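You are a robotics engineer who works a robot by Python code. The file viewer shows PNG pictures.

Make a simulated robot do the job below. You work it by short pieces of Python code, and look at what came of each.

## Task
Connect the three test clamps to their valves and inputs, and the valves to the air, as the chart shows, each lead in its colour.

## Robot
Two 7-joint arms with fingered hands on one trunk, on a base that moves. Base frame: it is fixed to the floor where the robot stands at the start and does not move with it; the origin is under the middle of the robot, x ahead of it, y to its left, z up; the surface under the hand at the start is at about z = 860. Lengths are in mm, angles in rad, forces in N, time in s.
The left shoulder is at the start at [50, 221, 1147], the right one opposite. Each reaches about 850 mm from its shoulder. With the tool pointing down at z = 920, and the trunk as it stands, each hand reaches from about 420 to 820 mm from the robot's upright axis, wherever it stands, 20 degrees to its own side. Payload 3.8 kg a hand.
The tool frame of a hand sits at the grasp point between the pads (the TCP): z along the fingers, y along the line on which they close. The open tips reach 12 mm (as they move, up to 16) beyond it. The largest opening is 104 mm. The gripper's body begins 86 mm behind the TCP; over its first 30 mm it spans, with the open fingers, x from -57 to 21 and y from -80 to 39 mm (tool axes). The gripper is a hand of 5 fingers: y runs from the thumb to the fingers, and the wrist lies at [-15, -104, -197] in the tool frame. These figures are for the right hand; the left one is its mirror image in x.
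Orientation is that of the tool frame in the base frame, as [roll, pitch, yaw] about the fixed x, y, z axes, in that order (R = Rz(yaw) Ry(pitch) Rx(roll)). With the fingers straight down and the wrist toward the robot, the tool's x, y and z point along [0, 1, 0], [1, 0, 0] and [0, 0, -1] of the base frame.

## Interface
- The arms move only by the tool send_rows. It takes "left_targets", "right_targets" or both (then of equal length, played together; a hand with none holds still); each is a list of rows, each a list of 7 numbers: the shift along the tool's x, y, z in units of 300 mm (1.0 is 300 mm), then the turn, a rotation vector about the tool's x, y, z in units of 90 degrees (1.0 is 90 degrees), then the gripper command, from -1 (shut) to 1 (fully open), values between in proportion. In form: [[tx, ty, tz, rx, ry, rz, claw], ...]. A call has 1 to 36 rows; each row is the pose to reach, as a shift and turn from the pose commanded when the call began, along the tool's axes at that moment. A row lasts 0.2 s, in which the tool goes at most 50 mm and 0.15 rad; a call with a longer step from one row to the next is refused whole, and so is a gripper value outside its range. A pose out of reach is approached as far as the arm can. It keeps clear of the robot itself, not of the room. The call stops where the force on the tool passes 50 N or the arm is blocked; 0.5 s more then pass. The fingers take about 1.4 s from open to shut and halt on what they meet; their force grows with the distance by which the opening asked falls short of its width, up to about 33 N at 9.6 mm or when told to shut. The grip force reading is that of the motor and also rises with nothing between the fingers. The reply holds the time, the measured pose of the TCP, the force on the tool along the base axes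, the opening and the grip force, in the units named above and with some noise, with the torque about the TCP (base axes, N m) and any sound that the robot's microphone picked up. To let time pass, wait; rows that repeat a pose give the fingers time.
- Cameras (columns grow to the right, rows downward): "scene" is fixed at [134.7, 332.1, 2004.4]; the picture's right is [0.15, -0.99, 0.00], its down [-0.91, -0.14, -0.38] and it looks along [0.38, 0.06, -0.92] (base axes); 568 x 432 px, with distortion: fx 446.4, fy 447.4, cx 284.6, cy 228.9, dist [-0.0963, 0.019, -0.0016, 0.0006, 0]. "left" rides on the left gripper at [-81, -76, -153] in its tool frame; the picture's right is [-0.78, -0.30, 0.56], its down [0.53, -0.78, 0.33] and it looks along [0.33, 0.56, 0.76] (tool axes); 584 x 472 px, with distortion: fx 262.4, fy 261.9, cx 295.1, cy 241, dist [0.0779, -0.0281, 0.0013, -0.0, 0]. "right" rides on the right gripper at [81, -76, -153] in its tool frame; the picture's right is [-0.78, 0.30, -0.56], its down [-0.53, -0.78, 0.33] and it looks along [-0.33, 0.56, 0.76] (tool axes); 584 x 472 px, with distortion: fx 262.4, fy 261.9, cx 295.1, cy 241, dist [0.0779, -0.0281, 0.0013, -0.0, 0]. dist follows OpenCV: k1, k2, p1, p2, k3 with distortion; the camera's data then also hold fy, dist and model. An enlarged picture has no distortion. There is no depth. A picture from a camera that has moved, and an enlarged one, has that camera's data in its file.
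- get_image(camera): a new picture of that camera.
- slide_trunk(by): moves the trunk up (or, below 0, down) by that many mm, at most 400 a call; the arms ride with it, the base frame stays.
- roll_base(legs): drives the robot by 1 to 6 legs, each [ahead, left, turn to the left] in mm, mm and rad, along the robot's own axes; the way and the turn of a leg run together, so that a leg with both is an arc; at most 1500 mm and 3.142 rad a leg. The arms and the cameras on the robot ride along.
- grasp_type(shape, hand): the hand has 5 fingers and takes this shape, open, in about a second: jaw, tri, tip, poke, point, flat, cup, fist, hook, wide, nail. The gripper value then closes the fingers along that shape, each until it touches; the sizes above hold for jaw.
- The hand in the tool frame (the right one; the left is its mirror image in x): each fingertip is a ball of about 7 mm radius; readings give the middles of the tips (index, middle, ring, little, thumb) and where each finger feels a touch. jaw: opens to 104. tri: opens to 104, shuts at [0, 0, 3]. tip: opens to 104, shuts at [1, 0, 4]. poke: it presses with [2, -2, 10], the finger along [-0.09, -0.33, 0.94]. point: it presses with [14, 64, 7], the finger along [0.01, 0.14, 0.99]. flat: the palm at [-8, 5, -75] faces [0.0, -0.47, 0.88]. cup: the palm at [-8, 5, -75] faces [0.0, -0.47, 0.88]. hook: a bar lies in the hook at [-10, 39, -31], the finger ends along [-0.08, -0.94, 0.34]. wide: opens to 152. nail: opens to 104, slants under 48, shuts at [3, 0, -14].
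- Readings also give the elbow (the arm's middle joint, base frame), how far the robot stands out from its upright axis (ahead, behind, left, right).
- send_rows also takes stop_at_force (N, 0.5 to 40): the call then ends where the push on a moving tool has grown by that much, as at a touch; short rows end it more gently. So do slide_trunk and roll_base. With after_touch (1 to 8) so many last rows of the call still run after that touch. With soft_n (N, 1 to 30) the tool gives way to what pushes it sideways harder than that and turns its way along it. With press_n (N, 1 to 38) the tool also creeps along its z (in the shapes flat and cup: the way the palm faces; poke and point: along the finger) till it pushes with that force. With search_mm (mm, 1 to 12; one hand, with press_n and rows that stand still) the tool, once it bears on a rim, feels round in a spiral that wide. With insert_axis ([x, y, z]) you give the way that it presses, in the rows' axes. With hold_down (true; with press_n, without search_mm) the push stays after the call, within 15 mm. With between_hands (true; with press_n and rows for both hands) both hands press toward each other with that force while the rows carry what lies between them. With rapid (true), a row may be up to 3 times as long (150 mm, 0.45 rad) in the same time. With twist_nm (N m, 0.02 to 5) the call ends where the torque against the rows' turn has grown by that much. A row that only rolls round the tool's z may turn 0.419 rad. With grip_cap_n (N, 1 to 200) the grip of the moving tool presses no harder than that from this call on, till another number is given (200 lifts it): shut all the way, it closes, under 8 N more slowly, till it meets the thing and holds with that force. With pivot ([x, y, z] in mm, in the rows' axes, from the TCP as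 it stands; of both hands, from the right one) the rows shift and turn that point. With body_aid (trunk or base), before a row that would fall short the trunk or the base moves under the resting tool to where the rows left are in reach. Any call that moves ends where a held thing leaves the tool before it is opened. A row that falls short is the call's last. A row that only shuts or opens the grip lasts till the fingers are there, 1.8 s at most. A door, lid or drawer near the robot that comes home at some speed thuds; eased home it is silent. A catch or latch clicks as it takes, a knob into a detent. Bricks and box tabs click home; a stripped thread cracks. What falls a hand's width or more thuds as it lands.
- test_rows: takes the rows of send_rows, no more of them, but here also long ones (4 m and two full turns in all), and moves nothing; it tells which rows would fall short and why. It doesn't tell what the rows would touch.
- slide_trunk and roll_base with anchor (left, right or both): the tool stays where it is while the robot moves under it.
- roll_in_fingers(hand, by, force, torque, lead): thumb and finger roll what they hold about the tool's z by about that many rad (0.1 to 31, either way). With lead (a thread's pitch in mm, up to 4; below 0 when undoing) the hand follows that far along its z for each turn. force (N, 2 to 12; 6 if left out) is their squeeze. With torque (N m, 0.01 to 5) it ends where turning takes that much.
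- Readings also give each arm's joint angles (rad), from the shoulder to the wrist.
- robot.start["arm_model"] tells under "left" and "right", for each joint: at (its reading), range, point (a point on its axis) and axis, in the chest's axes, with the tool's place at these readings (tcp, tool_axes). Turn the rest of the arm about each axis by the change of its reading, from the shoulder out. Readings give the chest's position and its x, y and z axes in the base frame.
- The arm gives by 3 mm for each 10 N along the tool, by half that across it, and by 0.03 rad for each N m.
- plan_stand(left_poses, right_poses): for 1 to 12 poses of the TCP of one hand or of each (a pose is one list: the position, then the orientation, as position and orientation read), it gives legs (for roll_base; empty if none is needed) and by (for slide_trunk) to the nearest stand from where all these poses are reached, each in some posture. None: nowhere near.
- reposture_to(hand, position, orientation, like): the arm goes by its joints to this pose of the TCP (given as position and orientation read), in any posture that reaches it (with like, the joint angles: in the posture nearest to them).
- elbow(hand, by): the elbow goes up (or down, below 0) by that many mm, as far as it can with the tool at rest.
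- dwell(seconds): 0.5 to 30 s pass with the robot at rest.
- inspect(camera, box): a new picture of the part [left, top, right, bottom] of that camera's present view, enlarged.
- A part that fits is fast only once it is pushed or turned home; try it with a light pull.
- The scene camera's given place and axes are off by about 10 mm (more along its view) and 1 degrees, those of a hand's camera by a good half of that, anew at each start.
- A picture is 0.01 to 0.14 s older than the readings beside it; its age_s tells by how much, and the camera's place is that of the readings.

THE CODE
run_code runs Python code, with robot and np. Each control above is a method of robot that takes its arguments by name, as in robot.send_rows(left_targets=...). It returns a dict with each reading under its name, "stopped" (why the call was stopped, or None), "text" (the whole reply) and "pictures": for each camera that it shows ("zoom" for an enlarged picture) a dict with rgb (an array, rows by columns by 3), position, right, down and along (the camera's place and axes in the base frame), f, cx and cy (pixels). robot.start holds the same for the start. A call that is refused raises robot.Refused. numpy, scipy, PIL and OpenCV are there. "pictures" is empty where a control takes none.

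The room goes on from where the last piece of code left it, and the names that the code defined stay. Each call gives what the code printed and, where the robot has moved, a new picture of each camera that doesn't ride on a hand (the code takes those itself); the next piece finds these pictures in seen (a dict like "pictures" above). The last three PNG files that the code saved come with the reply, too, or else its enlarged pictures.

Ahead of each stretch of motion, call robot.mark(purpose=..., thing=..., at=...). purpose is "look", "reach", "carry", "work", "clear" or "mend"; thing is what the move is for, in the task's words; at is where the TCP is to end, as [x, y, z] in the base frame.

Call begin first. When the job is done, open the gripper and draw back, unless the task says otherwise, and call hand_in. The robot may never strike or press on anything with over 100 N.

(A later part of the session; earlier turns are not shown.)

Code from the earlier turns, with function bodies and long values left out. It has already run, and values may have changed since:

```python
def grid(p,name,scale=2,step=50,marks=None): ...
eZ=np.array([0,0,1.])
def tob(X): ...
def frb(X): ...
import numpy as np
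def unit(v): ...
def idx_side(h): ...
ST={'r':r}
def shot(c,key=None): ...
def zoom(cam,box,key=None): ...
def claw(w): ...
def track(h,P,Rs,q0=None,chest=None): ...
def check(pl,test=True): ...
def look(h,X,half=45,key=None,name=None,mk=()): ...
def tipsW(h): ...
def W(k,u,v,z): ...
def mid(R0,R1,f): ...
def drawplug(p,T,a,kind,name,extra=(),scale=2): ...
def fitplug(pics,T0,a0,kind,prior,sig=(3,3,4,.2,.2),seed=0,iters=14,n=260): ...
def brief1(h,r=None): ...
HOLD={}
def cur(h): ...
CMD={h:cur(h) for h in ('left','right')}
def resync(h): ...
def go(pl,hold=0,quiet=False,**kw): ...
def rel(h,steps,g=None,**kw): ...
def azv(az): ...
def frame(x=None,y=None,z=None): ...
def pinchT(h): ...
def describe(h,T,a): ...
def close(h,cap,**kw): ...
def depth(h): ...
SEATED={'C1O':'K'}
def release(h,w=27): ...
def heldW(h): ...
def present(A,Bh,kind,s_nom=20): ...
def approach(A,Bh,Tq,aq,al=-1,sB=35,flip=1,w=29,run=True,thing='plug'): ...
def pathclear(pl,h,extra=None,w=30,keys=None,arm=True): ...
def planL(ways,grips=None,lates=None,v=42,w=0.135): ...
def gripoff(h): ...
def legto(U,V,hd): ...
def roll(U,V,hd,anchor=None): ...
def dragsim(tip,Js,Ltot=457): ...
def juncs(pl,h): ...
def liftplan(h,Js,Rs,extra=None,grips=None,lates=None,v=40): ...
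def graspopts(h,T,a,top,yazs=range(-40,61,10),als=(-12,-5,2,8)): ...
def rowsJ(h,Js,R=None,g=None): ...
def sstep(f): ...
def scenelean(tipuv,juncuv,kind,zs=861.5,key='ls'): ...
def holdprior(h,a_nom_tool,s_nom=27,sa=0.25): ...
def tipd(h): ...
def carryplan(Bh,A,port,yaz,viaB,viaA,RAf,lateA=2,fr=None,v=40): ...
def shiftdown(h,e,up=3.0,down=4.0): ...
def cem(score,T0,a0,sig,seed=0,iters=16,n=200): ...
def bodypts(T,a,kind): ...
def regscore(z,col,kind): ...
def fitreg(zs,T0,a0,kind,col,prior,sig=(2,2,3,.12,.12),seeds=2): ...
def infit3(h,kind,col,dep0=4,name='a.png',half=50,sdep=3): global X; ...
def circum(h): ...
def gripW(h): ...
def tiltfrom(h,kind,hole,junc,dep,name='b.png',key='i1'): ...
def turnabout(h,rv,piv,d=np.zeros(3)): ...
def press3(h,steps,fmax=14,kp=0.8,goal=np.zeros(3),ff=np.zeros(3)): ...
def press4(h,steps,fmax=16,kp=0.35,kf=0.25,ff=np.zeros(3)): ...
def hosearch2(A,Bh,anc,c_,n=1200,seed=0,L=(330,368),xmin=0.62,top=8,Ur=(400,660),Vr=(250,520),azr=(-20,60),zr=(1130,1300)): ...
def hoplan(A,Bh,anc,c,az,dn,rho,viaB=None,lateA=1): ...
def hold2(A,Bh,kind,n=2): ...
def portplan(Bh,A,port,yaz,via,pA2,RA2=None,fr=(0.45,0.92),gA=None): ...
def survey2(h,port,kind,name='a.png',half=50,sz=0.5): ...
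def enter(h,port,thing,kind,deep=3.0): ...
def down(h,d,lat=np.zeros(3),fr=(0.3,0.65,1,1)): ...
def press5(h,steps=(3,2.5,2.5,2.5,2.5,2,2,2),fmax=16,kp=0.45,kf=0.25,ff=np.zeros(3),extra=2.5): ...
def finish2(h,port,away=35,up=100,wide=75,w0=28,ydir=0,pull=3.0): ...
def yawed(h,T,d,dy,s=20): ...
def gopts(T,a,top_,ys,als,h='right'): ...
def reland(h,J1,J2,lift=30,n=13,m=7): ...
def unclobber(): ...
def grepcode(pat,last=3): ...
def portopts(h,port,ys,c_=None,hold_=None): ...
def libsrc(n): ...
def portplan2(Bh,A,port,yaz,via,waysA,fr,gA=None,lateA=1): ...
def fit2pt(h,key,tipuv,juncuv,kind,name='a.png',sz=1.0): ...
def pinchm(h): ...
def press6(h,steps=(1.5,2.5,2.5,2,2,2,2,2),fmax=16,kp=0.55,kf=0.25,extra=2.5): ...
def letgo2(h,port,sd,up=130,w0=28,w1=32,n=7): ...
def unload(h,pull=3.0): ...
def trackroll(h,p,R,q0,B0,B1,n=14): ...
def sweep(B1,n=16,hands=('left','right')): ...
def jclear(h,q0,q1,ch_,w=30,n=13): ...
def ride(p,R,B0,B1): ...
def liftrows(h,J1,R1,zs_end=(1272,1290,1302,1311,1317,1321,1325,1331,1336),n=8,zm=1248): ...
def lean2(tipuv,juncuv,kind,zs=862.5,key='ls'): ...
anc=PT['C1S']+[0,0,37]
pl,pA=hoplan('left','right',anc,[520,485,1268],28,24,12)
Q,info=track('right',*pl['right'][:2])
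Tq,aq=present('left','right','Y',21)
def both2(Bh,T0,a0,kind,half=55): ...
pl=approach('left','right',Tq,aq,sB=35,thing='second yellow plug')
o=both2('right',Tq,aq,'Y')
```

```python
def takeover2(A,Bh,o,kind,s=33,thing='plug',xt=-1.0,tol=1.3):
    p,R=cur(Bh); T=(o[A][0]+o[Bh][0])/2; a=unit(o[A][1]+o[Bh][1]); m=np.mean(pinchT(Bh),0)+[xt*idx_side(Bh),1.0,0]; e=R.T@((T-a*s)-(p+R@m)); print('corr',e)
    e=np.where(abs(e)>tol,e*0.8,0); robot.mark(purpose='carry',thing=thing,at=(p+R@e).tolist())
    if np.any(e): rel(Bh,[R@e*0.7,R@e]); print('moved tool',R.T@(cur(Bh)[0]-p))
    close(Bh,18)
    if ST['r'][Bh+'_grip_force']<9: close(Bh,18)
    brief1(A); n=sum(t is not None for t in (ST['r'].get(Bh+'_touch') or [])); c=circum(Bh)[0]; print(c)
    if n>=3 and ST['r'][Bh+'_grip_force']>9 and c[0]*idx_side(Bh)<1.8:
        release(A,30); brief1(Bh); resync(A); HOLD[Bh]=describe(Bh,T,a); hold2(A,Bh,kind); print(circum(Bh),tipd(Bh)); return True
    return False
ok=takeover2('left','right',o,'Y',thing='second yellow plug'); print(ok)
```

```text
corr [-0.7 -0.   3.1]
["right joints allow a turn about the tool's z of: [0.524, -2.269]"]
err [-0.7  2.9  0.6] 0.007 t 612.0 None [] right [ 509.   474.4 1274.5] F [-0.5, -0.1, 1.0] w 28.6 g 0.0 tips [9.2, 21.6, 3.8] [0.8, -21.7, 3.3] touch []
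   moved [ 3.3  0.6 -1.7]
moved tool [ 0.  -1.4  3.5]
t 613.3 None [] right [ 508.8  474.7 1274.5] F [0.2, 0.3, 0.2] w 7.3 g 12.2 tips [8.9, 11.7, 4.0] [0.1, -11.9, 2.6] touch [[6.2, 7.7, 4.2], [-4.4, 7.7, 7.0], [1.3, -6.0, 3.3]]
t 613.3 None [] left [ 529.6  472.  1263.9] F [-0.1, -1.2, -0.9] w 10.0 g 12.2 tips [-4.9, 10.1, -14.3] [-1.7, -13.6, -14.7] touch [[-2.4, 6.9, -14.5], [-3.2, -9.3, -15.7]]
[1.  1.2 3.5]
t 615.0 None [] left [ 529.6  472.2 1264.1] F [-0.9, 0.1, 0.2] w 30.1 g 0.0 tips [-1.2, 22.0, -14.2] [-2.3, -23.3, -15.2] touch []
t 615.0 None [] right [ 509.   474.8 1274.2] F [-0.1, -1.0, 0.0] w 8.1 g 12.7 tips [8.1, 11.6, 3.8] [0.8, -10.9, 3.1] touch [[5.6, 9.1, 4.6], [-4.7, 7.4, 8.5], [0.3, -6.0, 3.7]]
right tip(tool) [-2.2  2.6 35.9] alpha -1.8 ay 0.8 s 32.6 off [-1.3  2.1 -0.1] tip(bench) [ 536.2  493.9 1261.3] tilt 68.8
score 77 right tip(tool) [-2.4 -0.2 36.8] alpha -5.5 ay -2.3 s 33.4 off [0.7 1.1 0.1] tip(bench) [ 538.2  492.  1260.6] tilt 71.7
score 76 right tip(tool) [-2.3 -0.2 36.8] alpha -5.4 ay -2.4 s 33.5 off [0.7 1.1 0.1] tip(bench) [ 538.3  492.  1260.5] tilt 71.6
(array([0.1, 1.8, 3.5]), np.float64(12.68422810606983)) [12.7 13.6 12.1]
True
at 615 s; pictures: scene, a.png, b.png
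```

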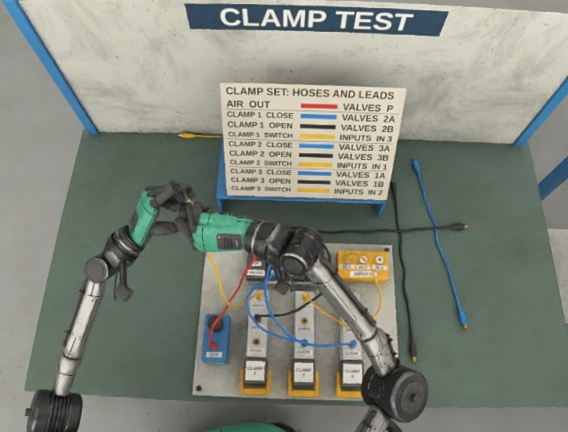

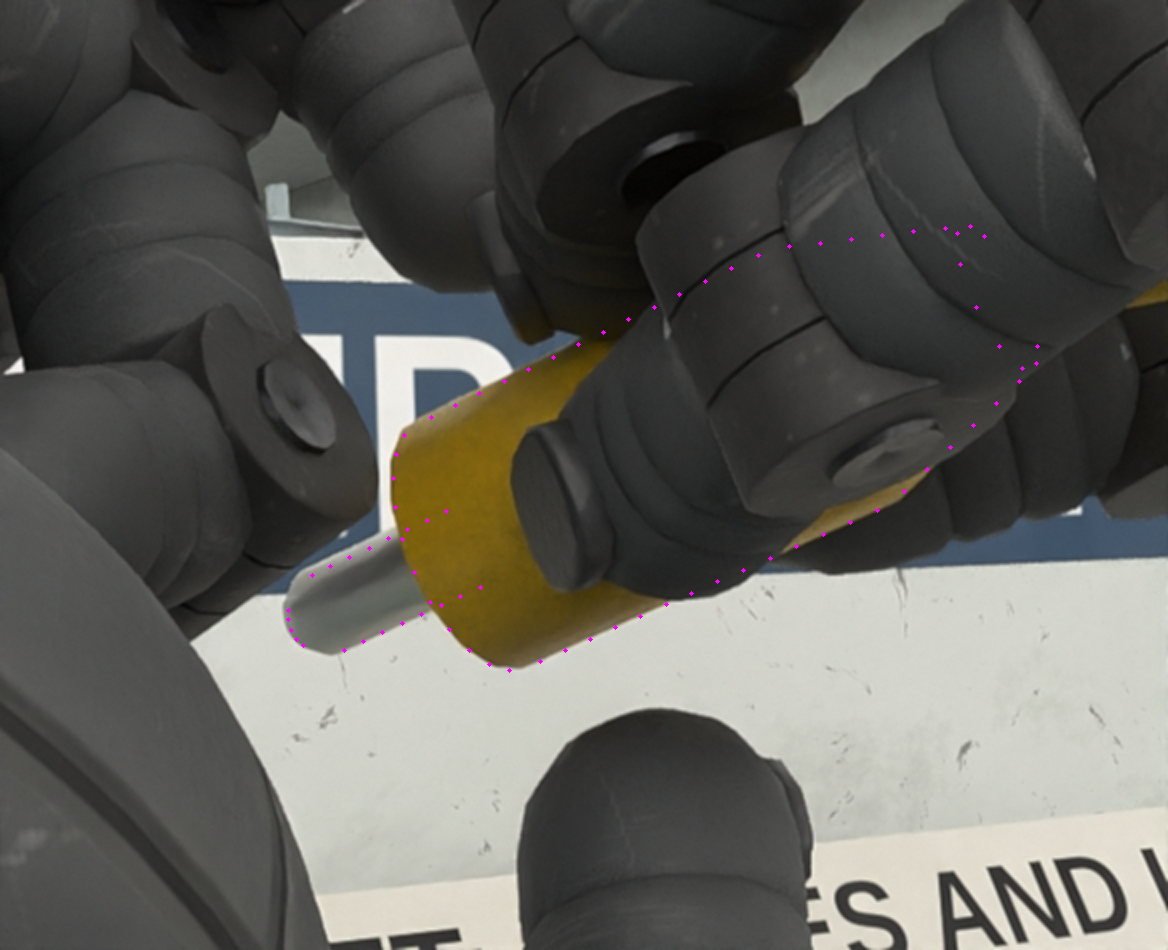

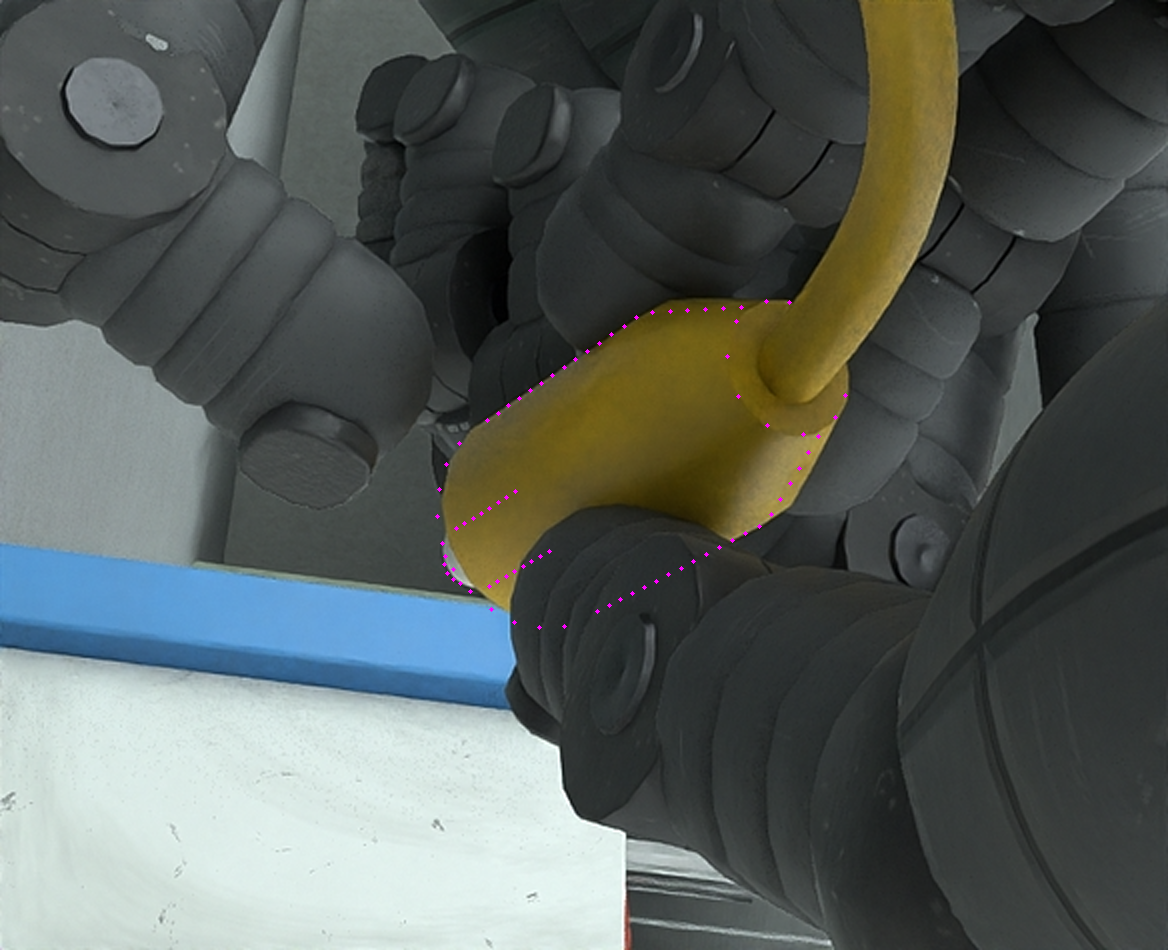

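```python
RL=CMD['left'][1]; RL2=frame(z=unit(-eZ+0.9*azv(20)),y=azv(15))
pl,pH=portplan2('right','left','IN3',35,[[505,340,1275],[530,175,1175],[545,85,1065]],[(frb([440,680,1260]),mid(RL,RL2,0.4)),(frb([350,860,1200]),RL2)],(0.35,0.8,1.0))
Q,info=track('left',*pl['left'][:2]); print(Q[::3].round(1))
```

```text
left N 20 clear 0 (99.0, 'table', [-2.0, 22.0, -14.0]) track (0.59, 0.37, 57) [1.34, 0.98, -0.56, 2.04, 0.87, -1.63, 0.64]
right N 20 clear 19 (43.5, 'in', [0.0, -15.0, 3.0]) track (0.27, 0.57, 69) [1.27, 1.23, -0.92, 0.94, 1.84, -1.23, -0.76]
arm-arm 0 15
every row is in reach
left fingertips at the last pose, as now bent (base frame): [[259.0, 898.0, 1221.0], [222.0, 892.0, 1244.0], [211.0, 905.0, 1252.0], [203.0, 914.0, 1259.0], [219.0, 883.0, 1206.0]]
right fingertips at the last pose, as now bent (base frame): [[535.0, 146.0, 969.0], [544.0, 132.0, 967.0], [547.0, 104.0, 1034.0], [555.0, 94.0, 1038.0], [522.0, 125.0, 968.0]]
[339, 342, 336, 334, 333, 333, 333, 331, 327, 322, 318, 316, 318, 322, 328, 331, 329, 328, 327, 326]
[(15, 7), (40, 18), (59, 51), (89, 92), (128, 137), (169, 187), (221, 245), (274, 303)]
[[166, 99], [177, 99], [174, 99], [173, 99], [173, 99], [174, 99], [178, 99], [181, 99], [183, 99], [187, 99], [181, 99], [170, 99], [148, 99], [120, 99], [94, 99], [70, 99], [50, 99], [44, 75], [47, 51], [47, 44]]
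[[ 1.2  0.  -0.6  1.2  2.  -0.5 -0.7]
 [ 1.1  0.  -0.4  1.3  1.8 -0.6 -0.5]
 [ 1.   0.2 -0.3  1.6  1.4 -0.7 -0.1]
 [ 1.1  0.5 -0.3  1.9  1.1 -1.   0.4]
 [ 1.2  0.8 -0.3  2.   1.  -1.3  0.6]
 [ 1.3  0.9 -0.5  2.   0.9 -1.5  0.6]
 [ 1.3  1.  -0.6  2.   0.9 -1.6  0.6]]
at 615 s; pictures: scene
```

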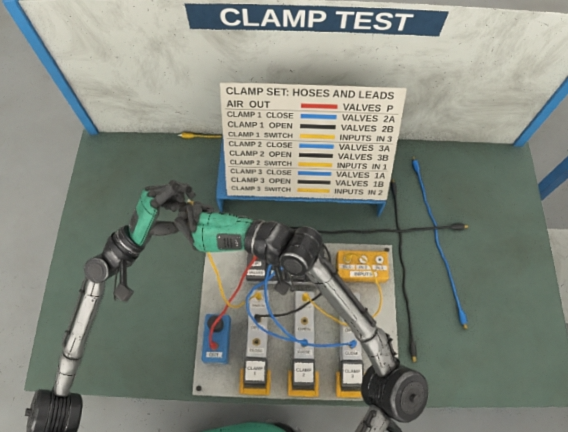

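```python
robot.mark(purpose='carry',thing='yellow lead to input 3',at=pH.tolist())
go(pl,hold=1); print(circum('right'))
T,a,X=survey2('right','IN3','Y'); print(tipd('right'))
grid(shot('right','r'),'b.png')
```

```text
["left joints allow a turn about the tool's z of: [3.316, -2.443]", "right joints allow a turn about the tool's z of: [2.618, -0.349]"]
err [ 4.5  2.4 -2.7] 0.004 t 619.8 None [] right [540.9  64.7 971.8] F [0.7, 0.8, 0.1] w 8.8 g 12.6 tips [9.0, 12.6, 3.7] [0.3, -11.4, 1.6] touch [[5.7, 8.9, 2.7], [-5.3, 5.9, 3.5], [0.3, -5.8, 3.1]]
err [ 1.1  0.6 -0.2] 0.001 t 619.8 None [] left [ 349.1  859.6 1200.2] F [0.1, -0.1, 0.6] w 30.1 g 0.0 tips [-1.2, 22.0, -14.2] [-2.3, -23.3, -15.2] touch []
(array([2.1, 1.5, 2.8]), np.float64(13.04474910573106))
score 28 right tip(tool) [-2.3  1.1 36.8] alpha -5.3 ay -1.0 s 34.3 off [0.8 2.2 0.1] tip(bench) [541.9  66.8 936. ] tilt 1.2
  socket shift [-0.7 -2.4  0.9]  tip-hole [-2.9  0.8 15.8]  axis [   1.5    1.4 -100. ] hole px [497.  540.4]
[13.6 11.9 13.1]
at 620 s; pictures: scene, a.png, b.png
```

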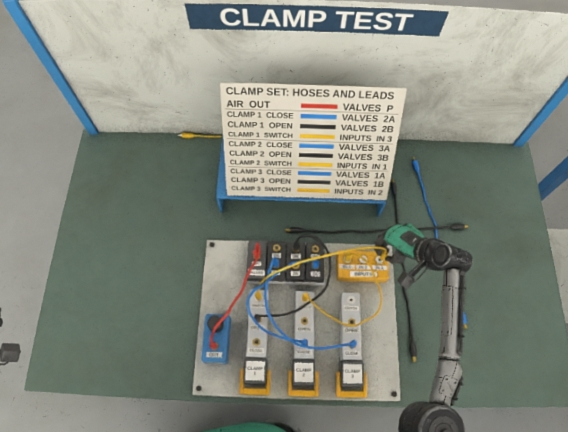

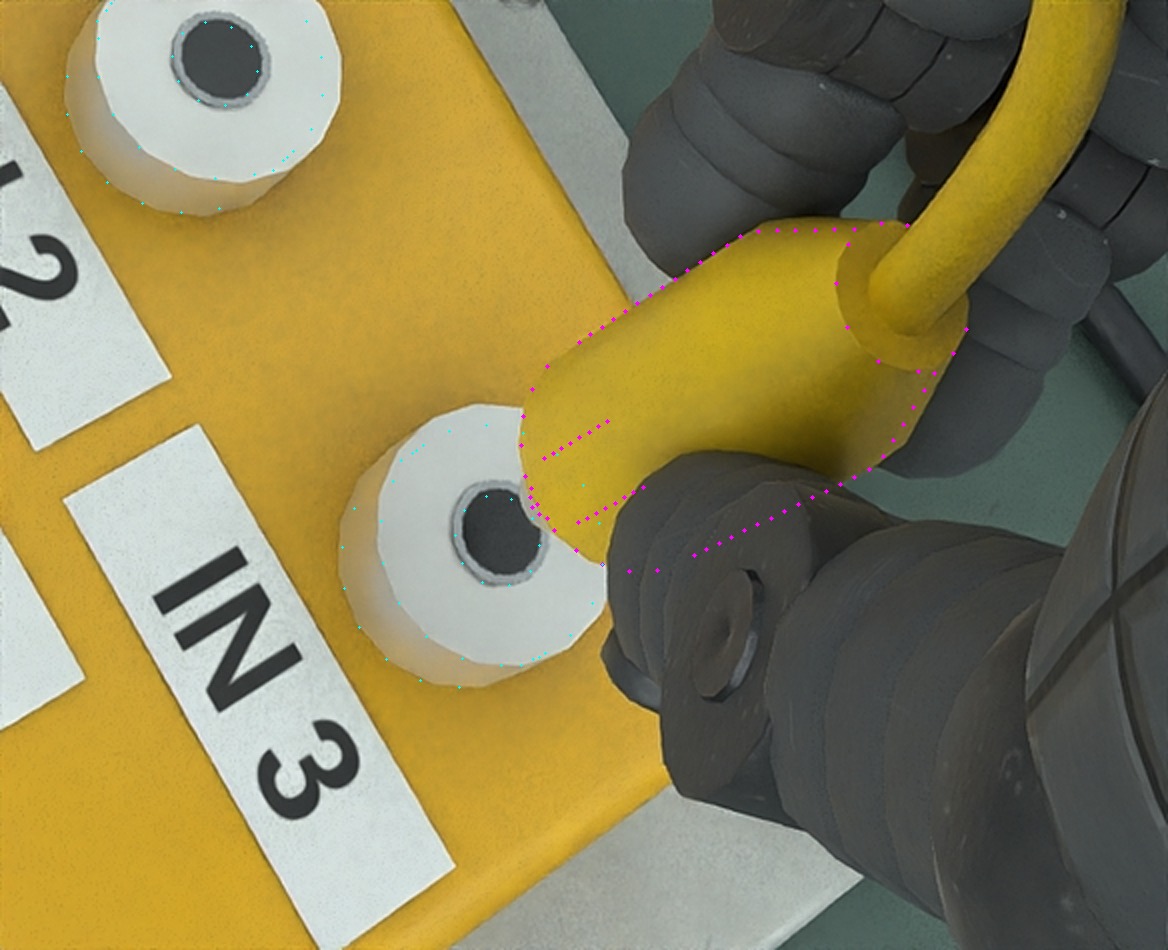

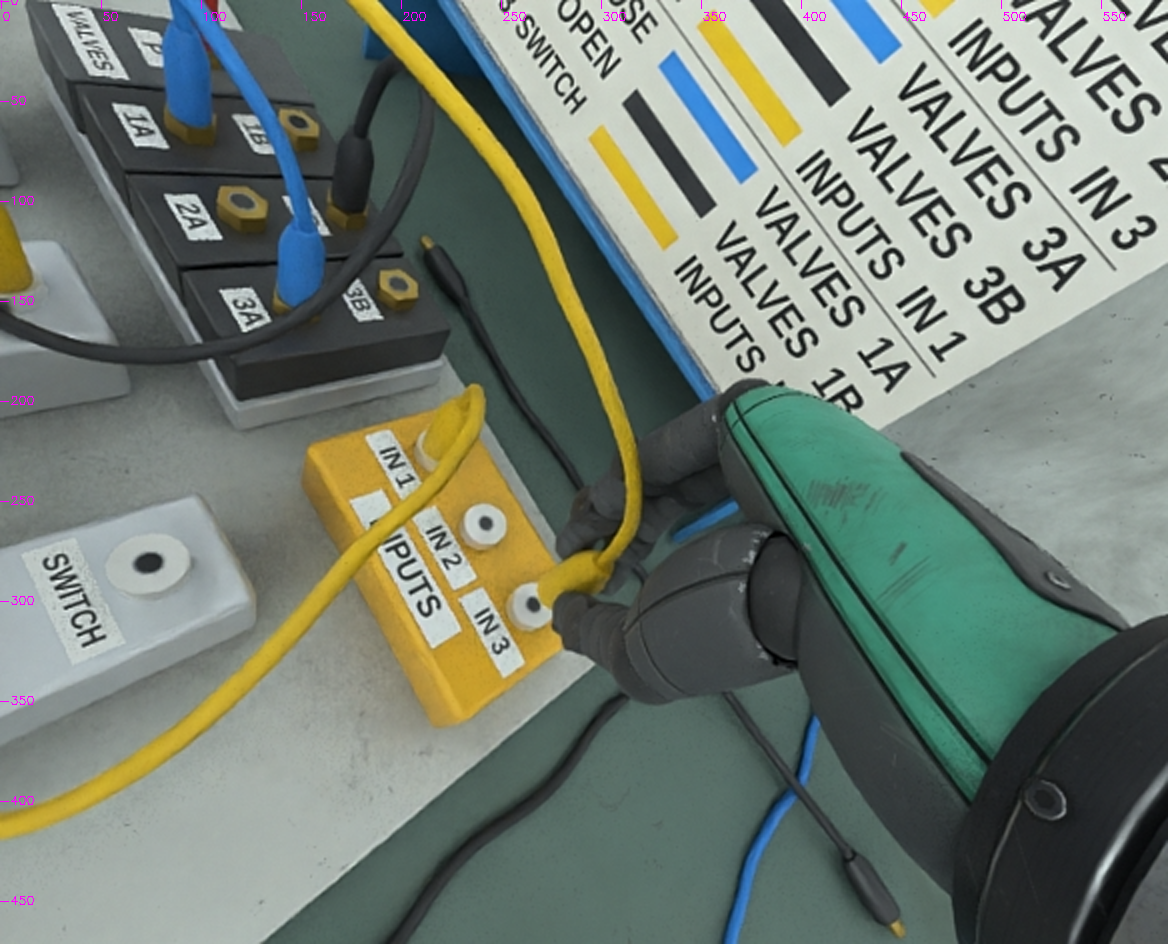

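```python
T,a=fit2pt('right','last_right',(546,500),(903,297),'Y','b.png'); X=W('last_right',500,533,X[2]); print('tip-hole',tob(T-X))
enter('right','IN3','yellow plug into input 3','Y')
```

```text
right tip(tool) [-1.9  0.5 36.2] alpha -5.2 ay -1.2 s 33.7 off [1.1 1.8 0.1] tip(bench) [541.2  66.8 936.6] tilt 1.0
axis [   1.1    1.4 -100. ] tipd [13.8 12.3 12.7] res [ 0.1  2.1  0.4 -0.6]
tip-hole [-4.1  0.4 16.4]
tip [1.8 0.6 2. ] F [-0.2  0.3 -0.4] g 12.8 None
tip [0.3 2.6 1.6] F [-0.4  0.5  0.4] g 12.7 None [] [[5.8, 9.1, 3.0], [-5.7, 5.6, 3.6], [1.2, -6.2, 2.8]]
tip [ 1.2  0.3 -2.7] F [-0.2 -0.5 -0.8] grip [ 0.7  1.  30.7] (array([2.1, 1.4, 3.1]), np.float64(13.113155543368674))
at 622 s; pictures: scene, b.png, a.png
```

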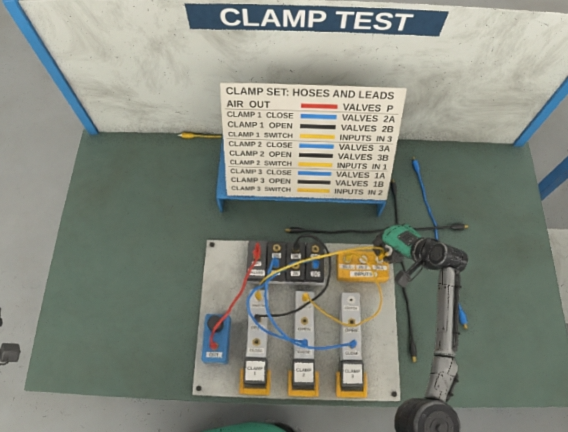

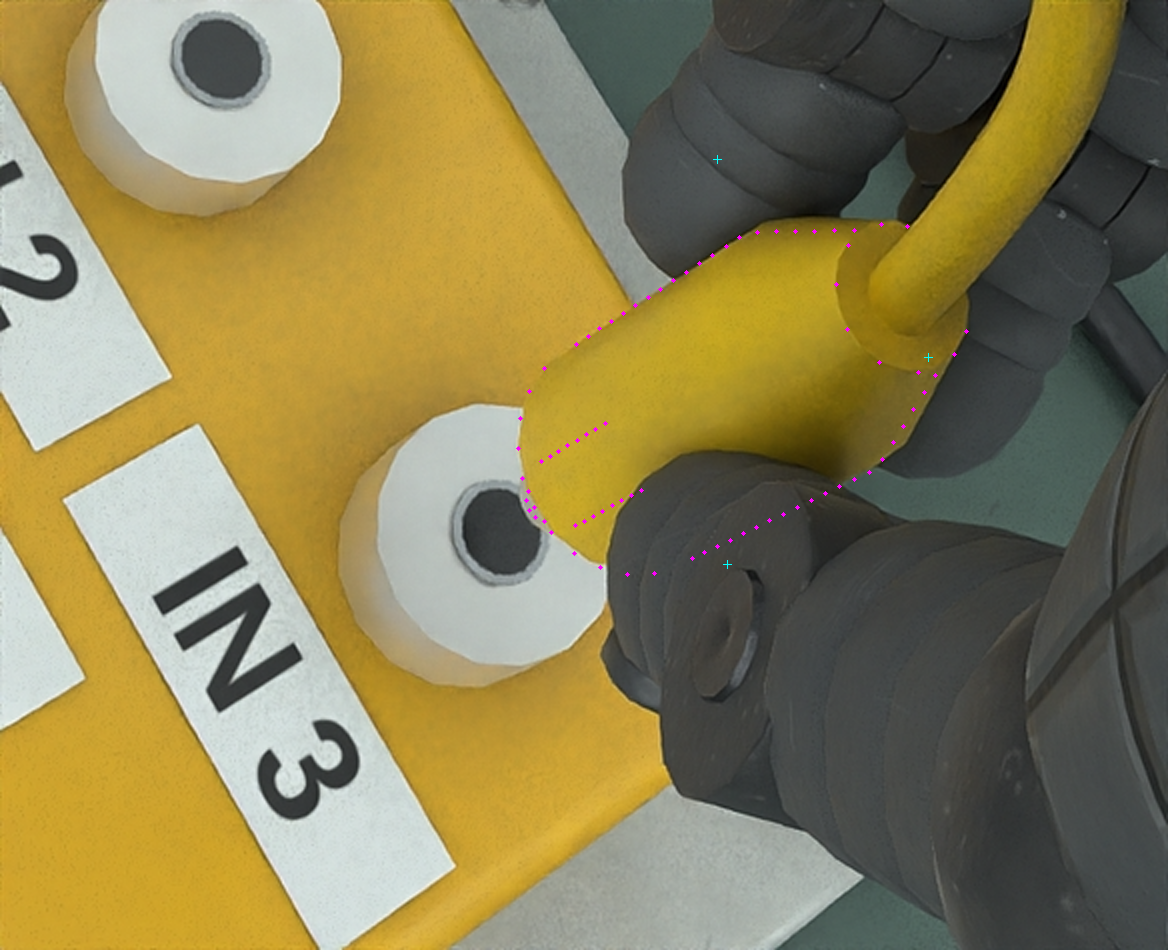

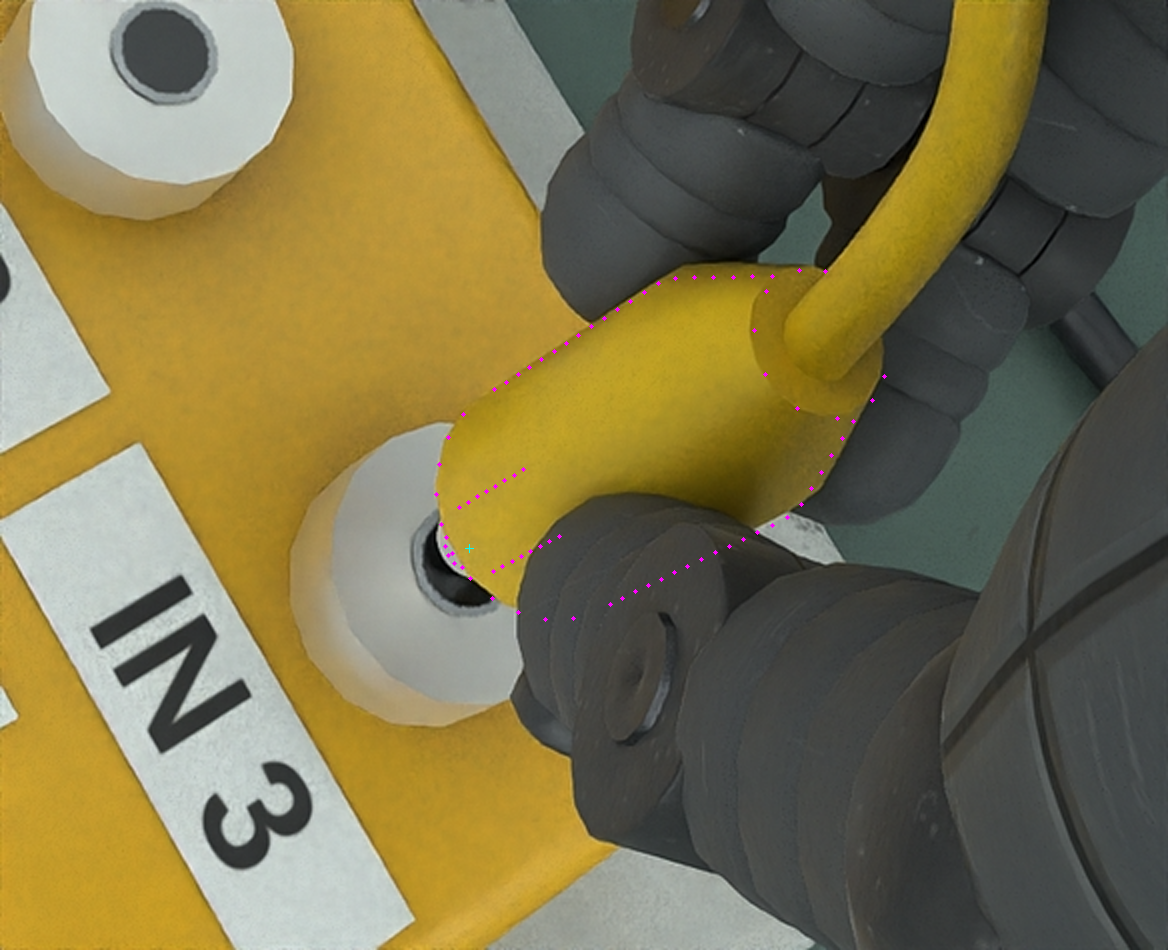

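```python
X=W('i1',465,561,X[2]); e=frb(depth('right')); print(tob(e))
down('right',2.8,-e*[1,1,0]*0.45)
z=look('right',X+[0,0,18],45,'i1'); drawplug(z,*heldW('right'),'Y','a.png',[X])
```

```text
[ 2.   0.8 -2.7]
tip [ 1.9  1.  -4.7] F [-0.5  0.2 -0.1] grip [ 1.4  1.8 28.7] [2.1 1.4 3.1] []
at 623 s; pictures: scene, a.png
```

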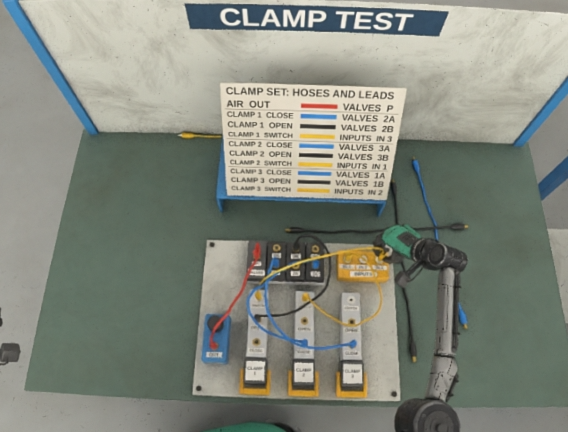

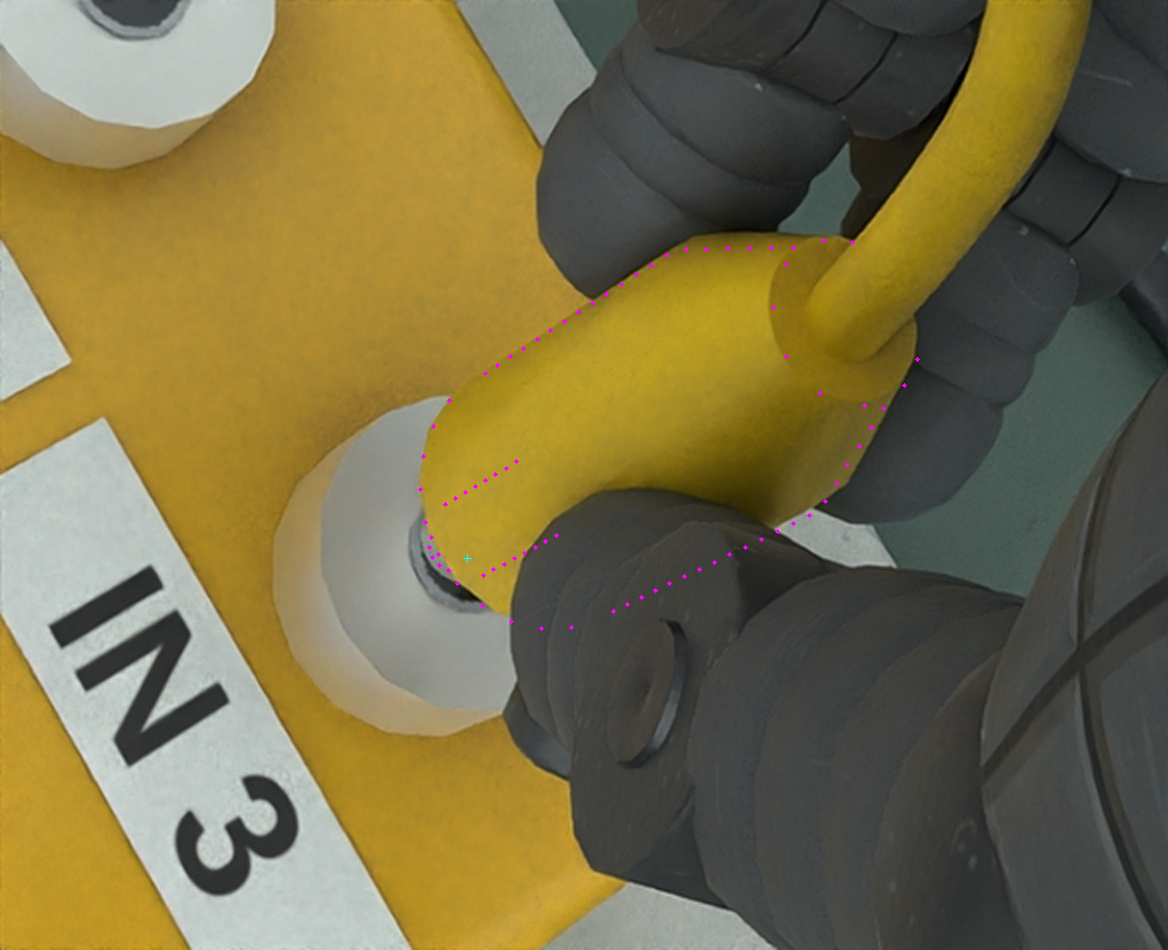

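```python
Tw=heldW('right')[0]; X=W('i1',468,554,Tw[2]+1.0); e=frb(depth('right')); print(tob(X),tob(e))
down('right',2.8,-e*[1,1,0]*0.5)
z=look('right',X+[0,0,18],45,'i1'); drawplug(z,*heldW('right'),'Y','a.png',[X])
```

```text
[546.7  65.9 916.5] [-0.2  0.9 -1. ]
tip [-0.4  0.8 -3.5] F [ 0.4 -0.7  1.7] grip [ 0.3  1.3 29.5] [1.2 2.3 3.4] []
at 625 s; pictures: scene, a.png
```

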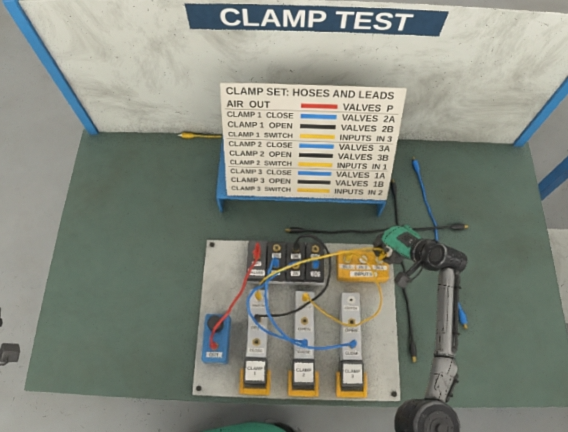

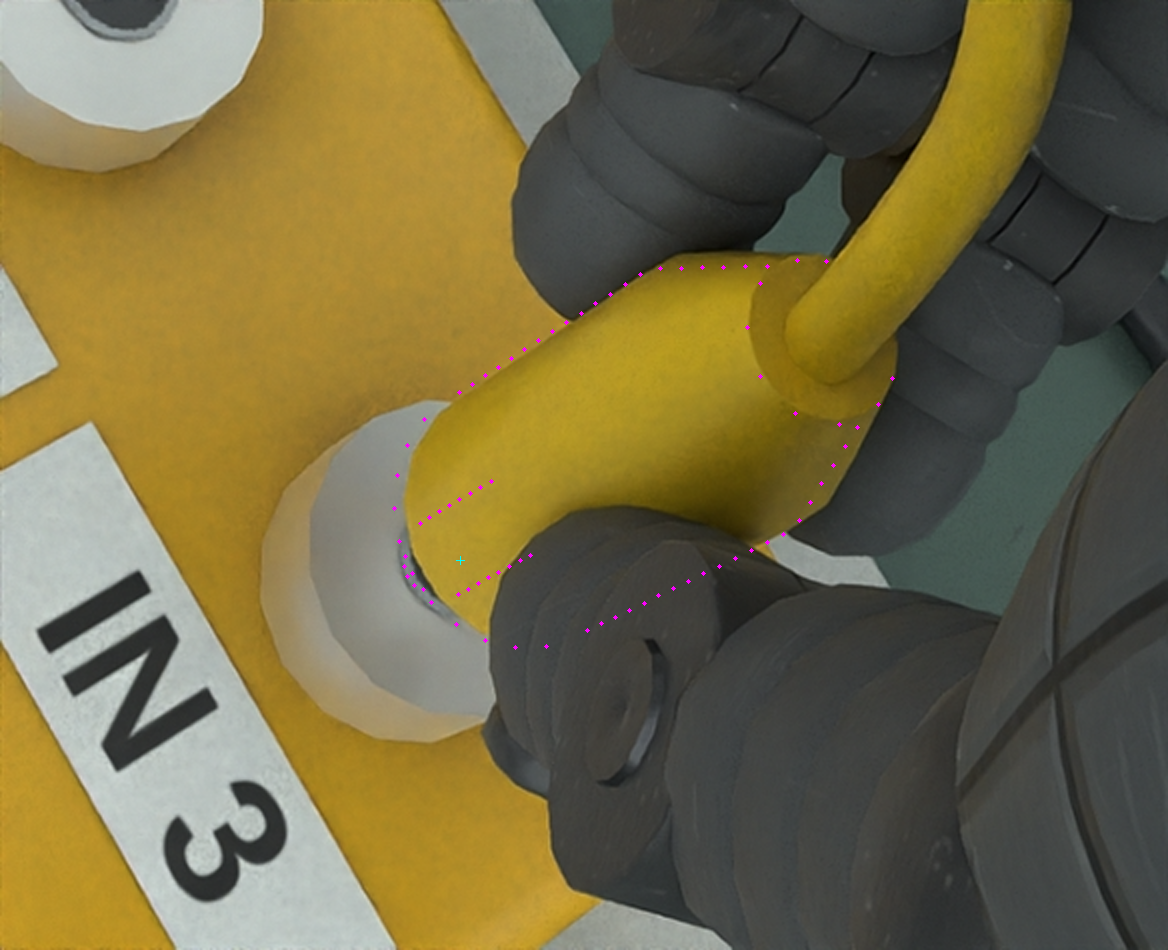

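```python
T_,a_,Xh=tiltfrom('right','Y',(457,559),(825,338),3.0); X=Xh; print(tipd('right'),tob(gripoff('right')))
if np.degrees(np.arccos(-a_[2]))<3.3:
    ok=press5('right',steps=(2.5,2.5,2.5,2.5,2.5,2,2,2,2)); print(ok)
    z=look('right',X+[0,0,15],50,'i1'); drawplug(z,*heldW('right'),'Y','a.png',[X])
```

```text
hole [-0.1  0.1  0. ] axis [   1.2   -0.9 -100. ]
right tip(tool) [-2.5  0.4 35.6] alpha -6.1 ay -1.3 s 32.5 off [1.1 1.2 0.1] tip(bench) [546.6  66.  913.5] tilt 0.9
[14.  13.2 11.8] [-0.4  0.3  0. ]
tip [ 1.1 -0.  -5.2] grip [0.3 0.4] [1.4 2.1] F [ 1.9 -1.2  3.4] None []
tip [ 0.1 -0.1 -5.7] grip [-0.2  0.1] [1.1 2.3] F [0.7 0.4 5.1] None []
tip [ 1.2 -0.5 -6.5] grip [ 0.9 -0.3] [1.1 2.3] F [ 0.2 -0.1  5.3] None []
tip [-0.6 -0.7 -7.9] grip [-1.  -0.5] [1.1 2.3] F [ 0.8 -0.7  9. ] None []
tip [ 0.3  0.4 -8.8] grip [-0.2  0.1] [0.7 2.1] F [ 0.9 -1.5 12.8] None []
tip [ -0.4  -0.1 -12.4] grip [-0.7 -0.4] [0.7 2.1] F [-0.5 -0.4  9.1] None ['heard: snap']
tip [ -0.2  -0.8 -14.1] grip [-1.4 -1.5] [0.9 1.2] F [-0.9 -0.4 11.5] None []
True
at 630 s; pictures: scene, b.png, a.png
```

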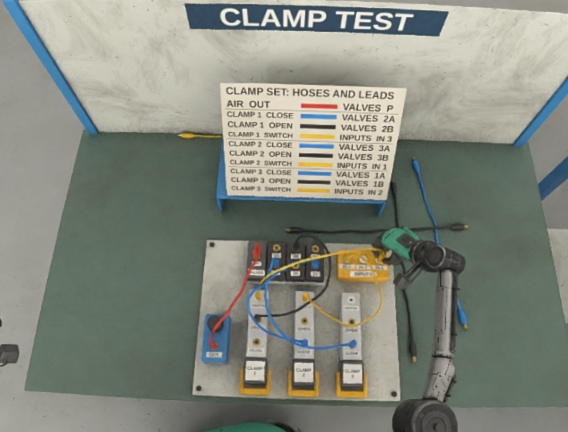

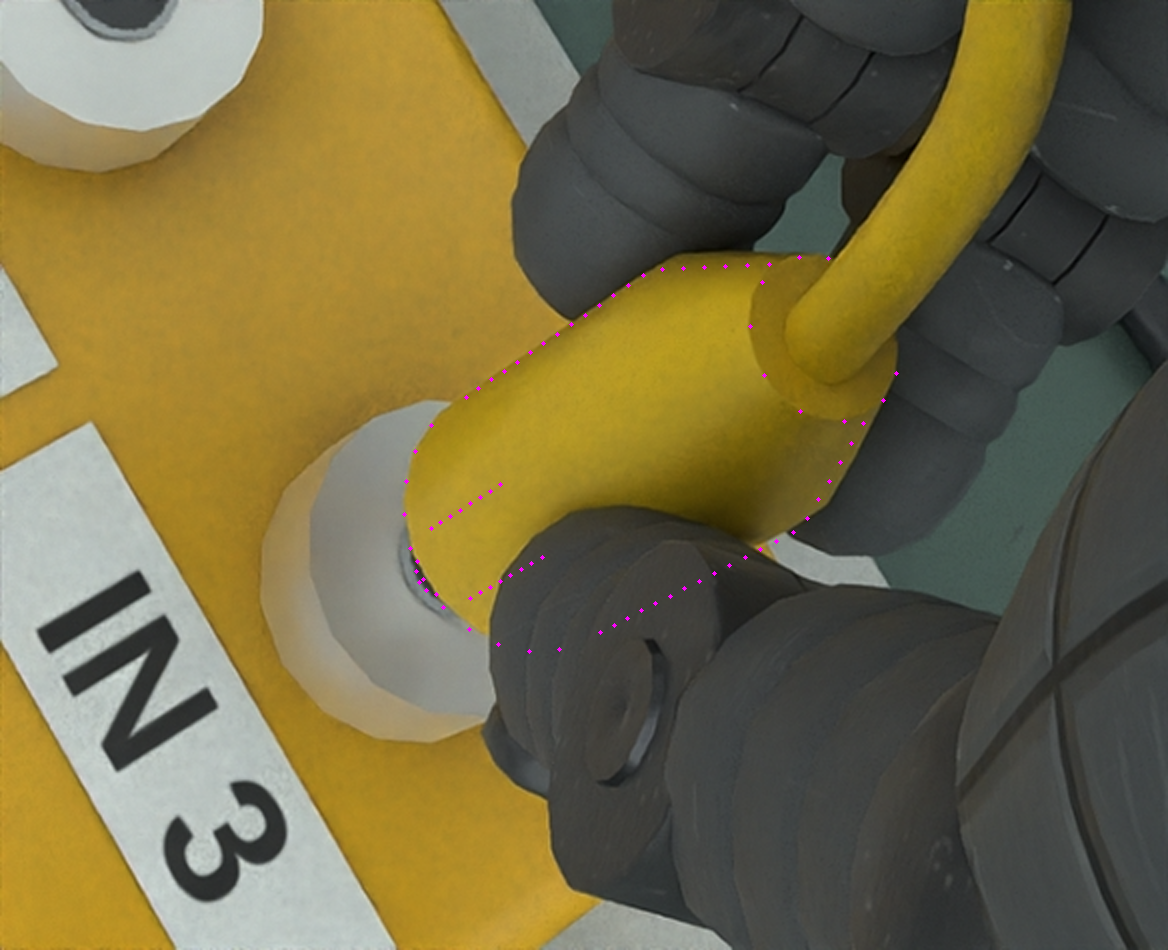

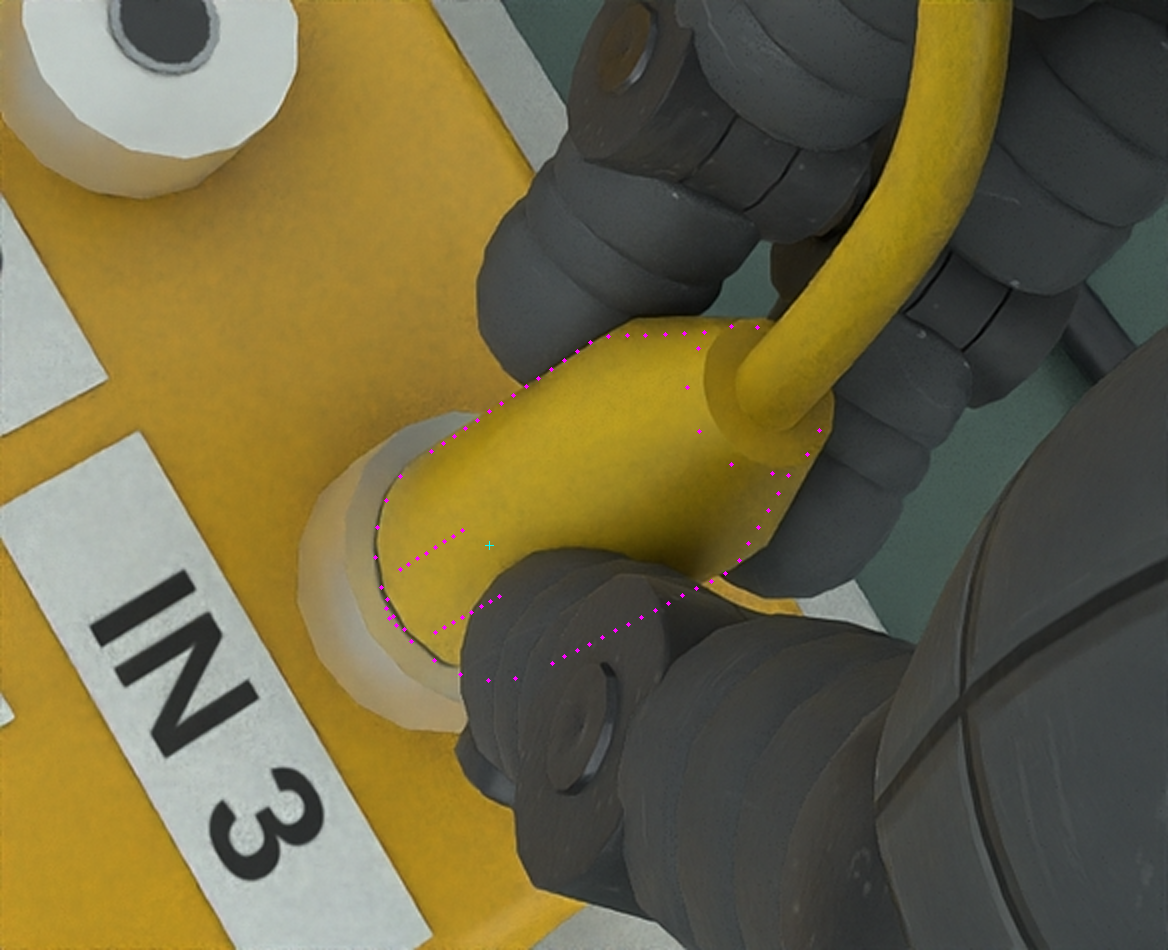

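```python
def letgo3(h,port,ways,w0=28,w1=32,up0=(10,26,48)):
    robot.mark(purpose='clear',thing='plug in '+port,at=ways[-1][0].tolist()); release(h,w0); p,R=CMD[h]; sd=unit(R[:,0]*[1,1,0])*(-idx_side(h))
    pl=planL({h:[(p+eZ*up0[0],R),(p+eZ*up0[1]+sd*4,R),(p+eZ*up0[2]+sd*14,R)]+ways},{h:claw(w1)},v=34); check(pl,False); pathclear(pl,h,None,30,arm=False); return go(pl)
unload('right',5); R=CMD['right'][1]
letgo3('right','IN3',[(frb([555,45,1070]),R),(frb([500,110,1160]),R)]); SEATED['IN3']='yellow'
s=zoom('scene',[170,200,430,400],'sz'); r_=shot('right','r'); grid(s,'a.png')
z=look('scene',frb([940,575,868]),45,'y3'); grid(z,'b.png')
```

```text
pull: tip [  1.1  -1.  -13.2] F [-0.9  0.9  1.8] []
t 631.8 None [] right [548.   64.  939.5] F [0.2, -0.7, 0.6] w 29.0 g 0.0 tips [8.8, 21.3, 4.6] [-0.1, -20.9, 3.0] touch []
right N 10 clear 0 (22.5, 'in', [0.0, -21.285714285714285, 3.0]) track (0.24, 0.45, 57) [1.79, 1.27, -1.07, 1.15, 1.74, -1.56, -0.42]
arm-arm 4 517
[[51, 22], [57, 46], [66, 79], [75, 99], [94, 99], [108, 99], [119, 99], [129, 99], [137, 99], [139, 99]]
["right joints allow a turn about the tool's z of: [2.618, -0.698]"]
err [-4.2 -2.6  1.6] 0.004 t 634.2 None [] right [ 503.8  113.1 1158.2] F [0.0, -0.4, 0.5] w 32.5 g 0.0 tips [8.6, 22.7, 3.9] [-0.4, -24.2, 3.8] touch []
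at 634 s; pictures: scene, a.png, b.png
```

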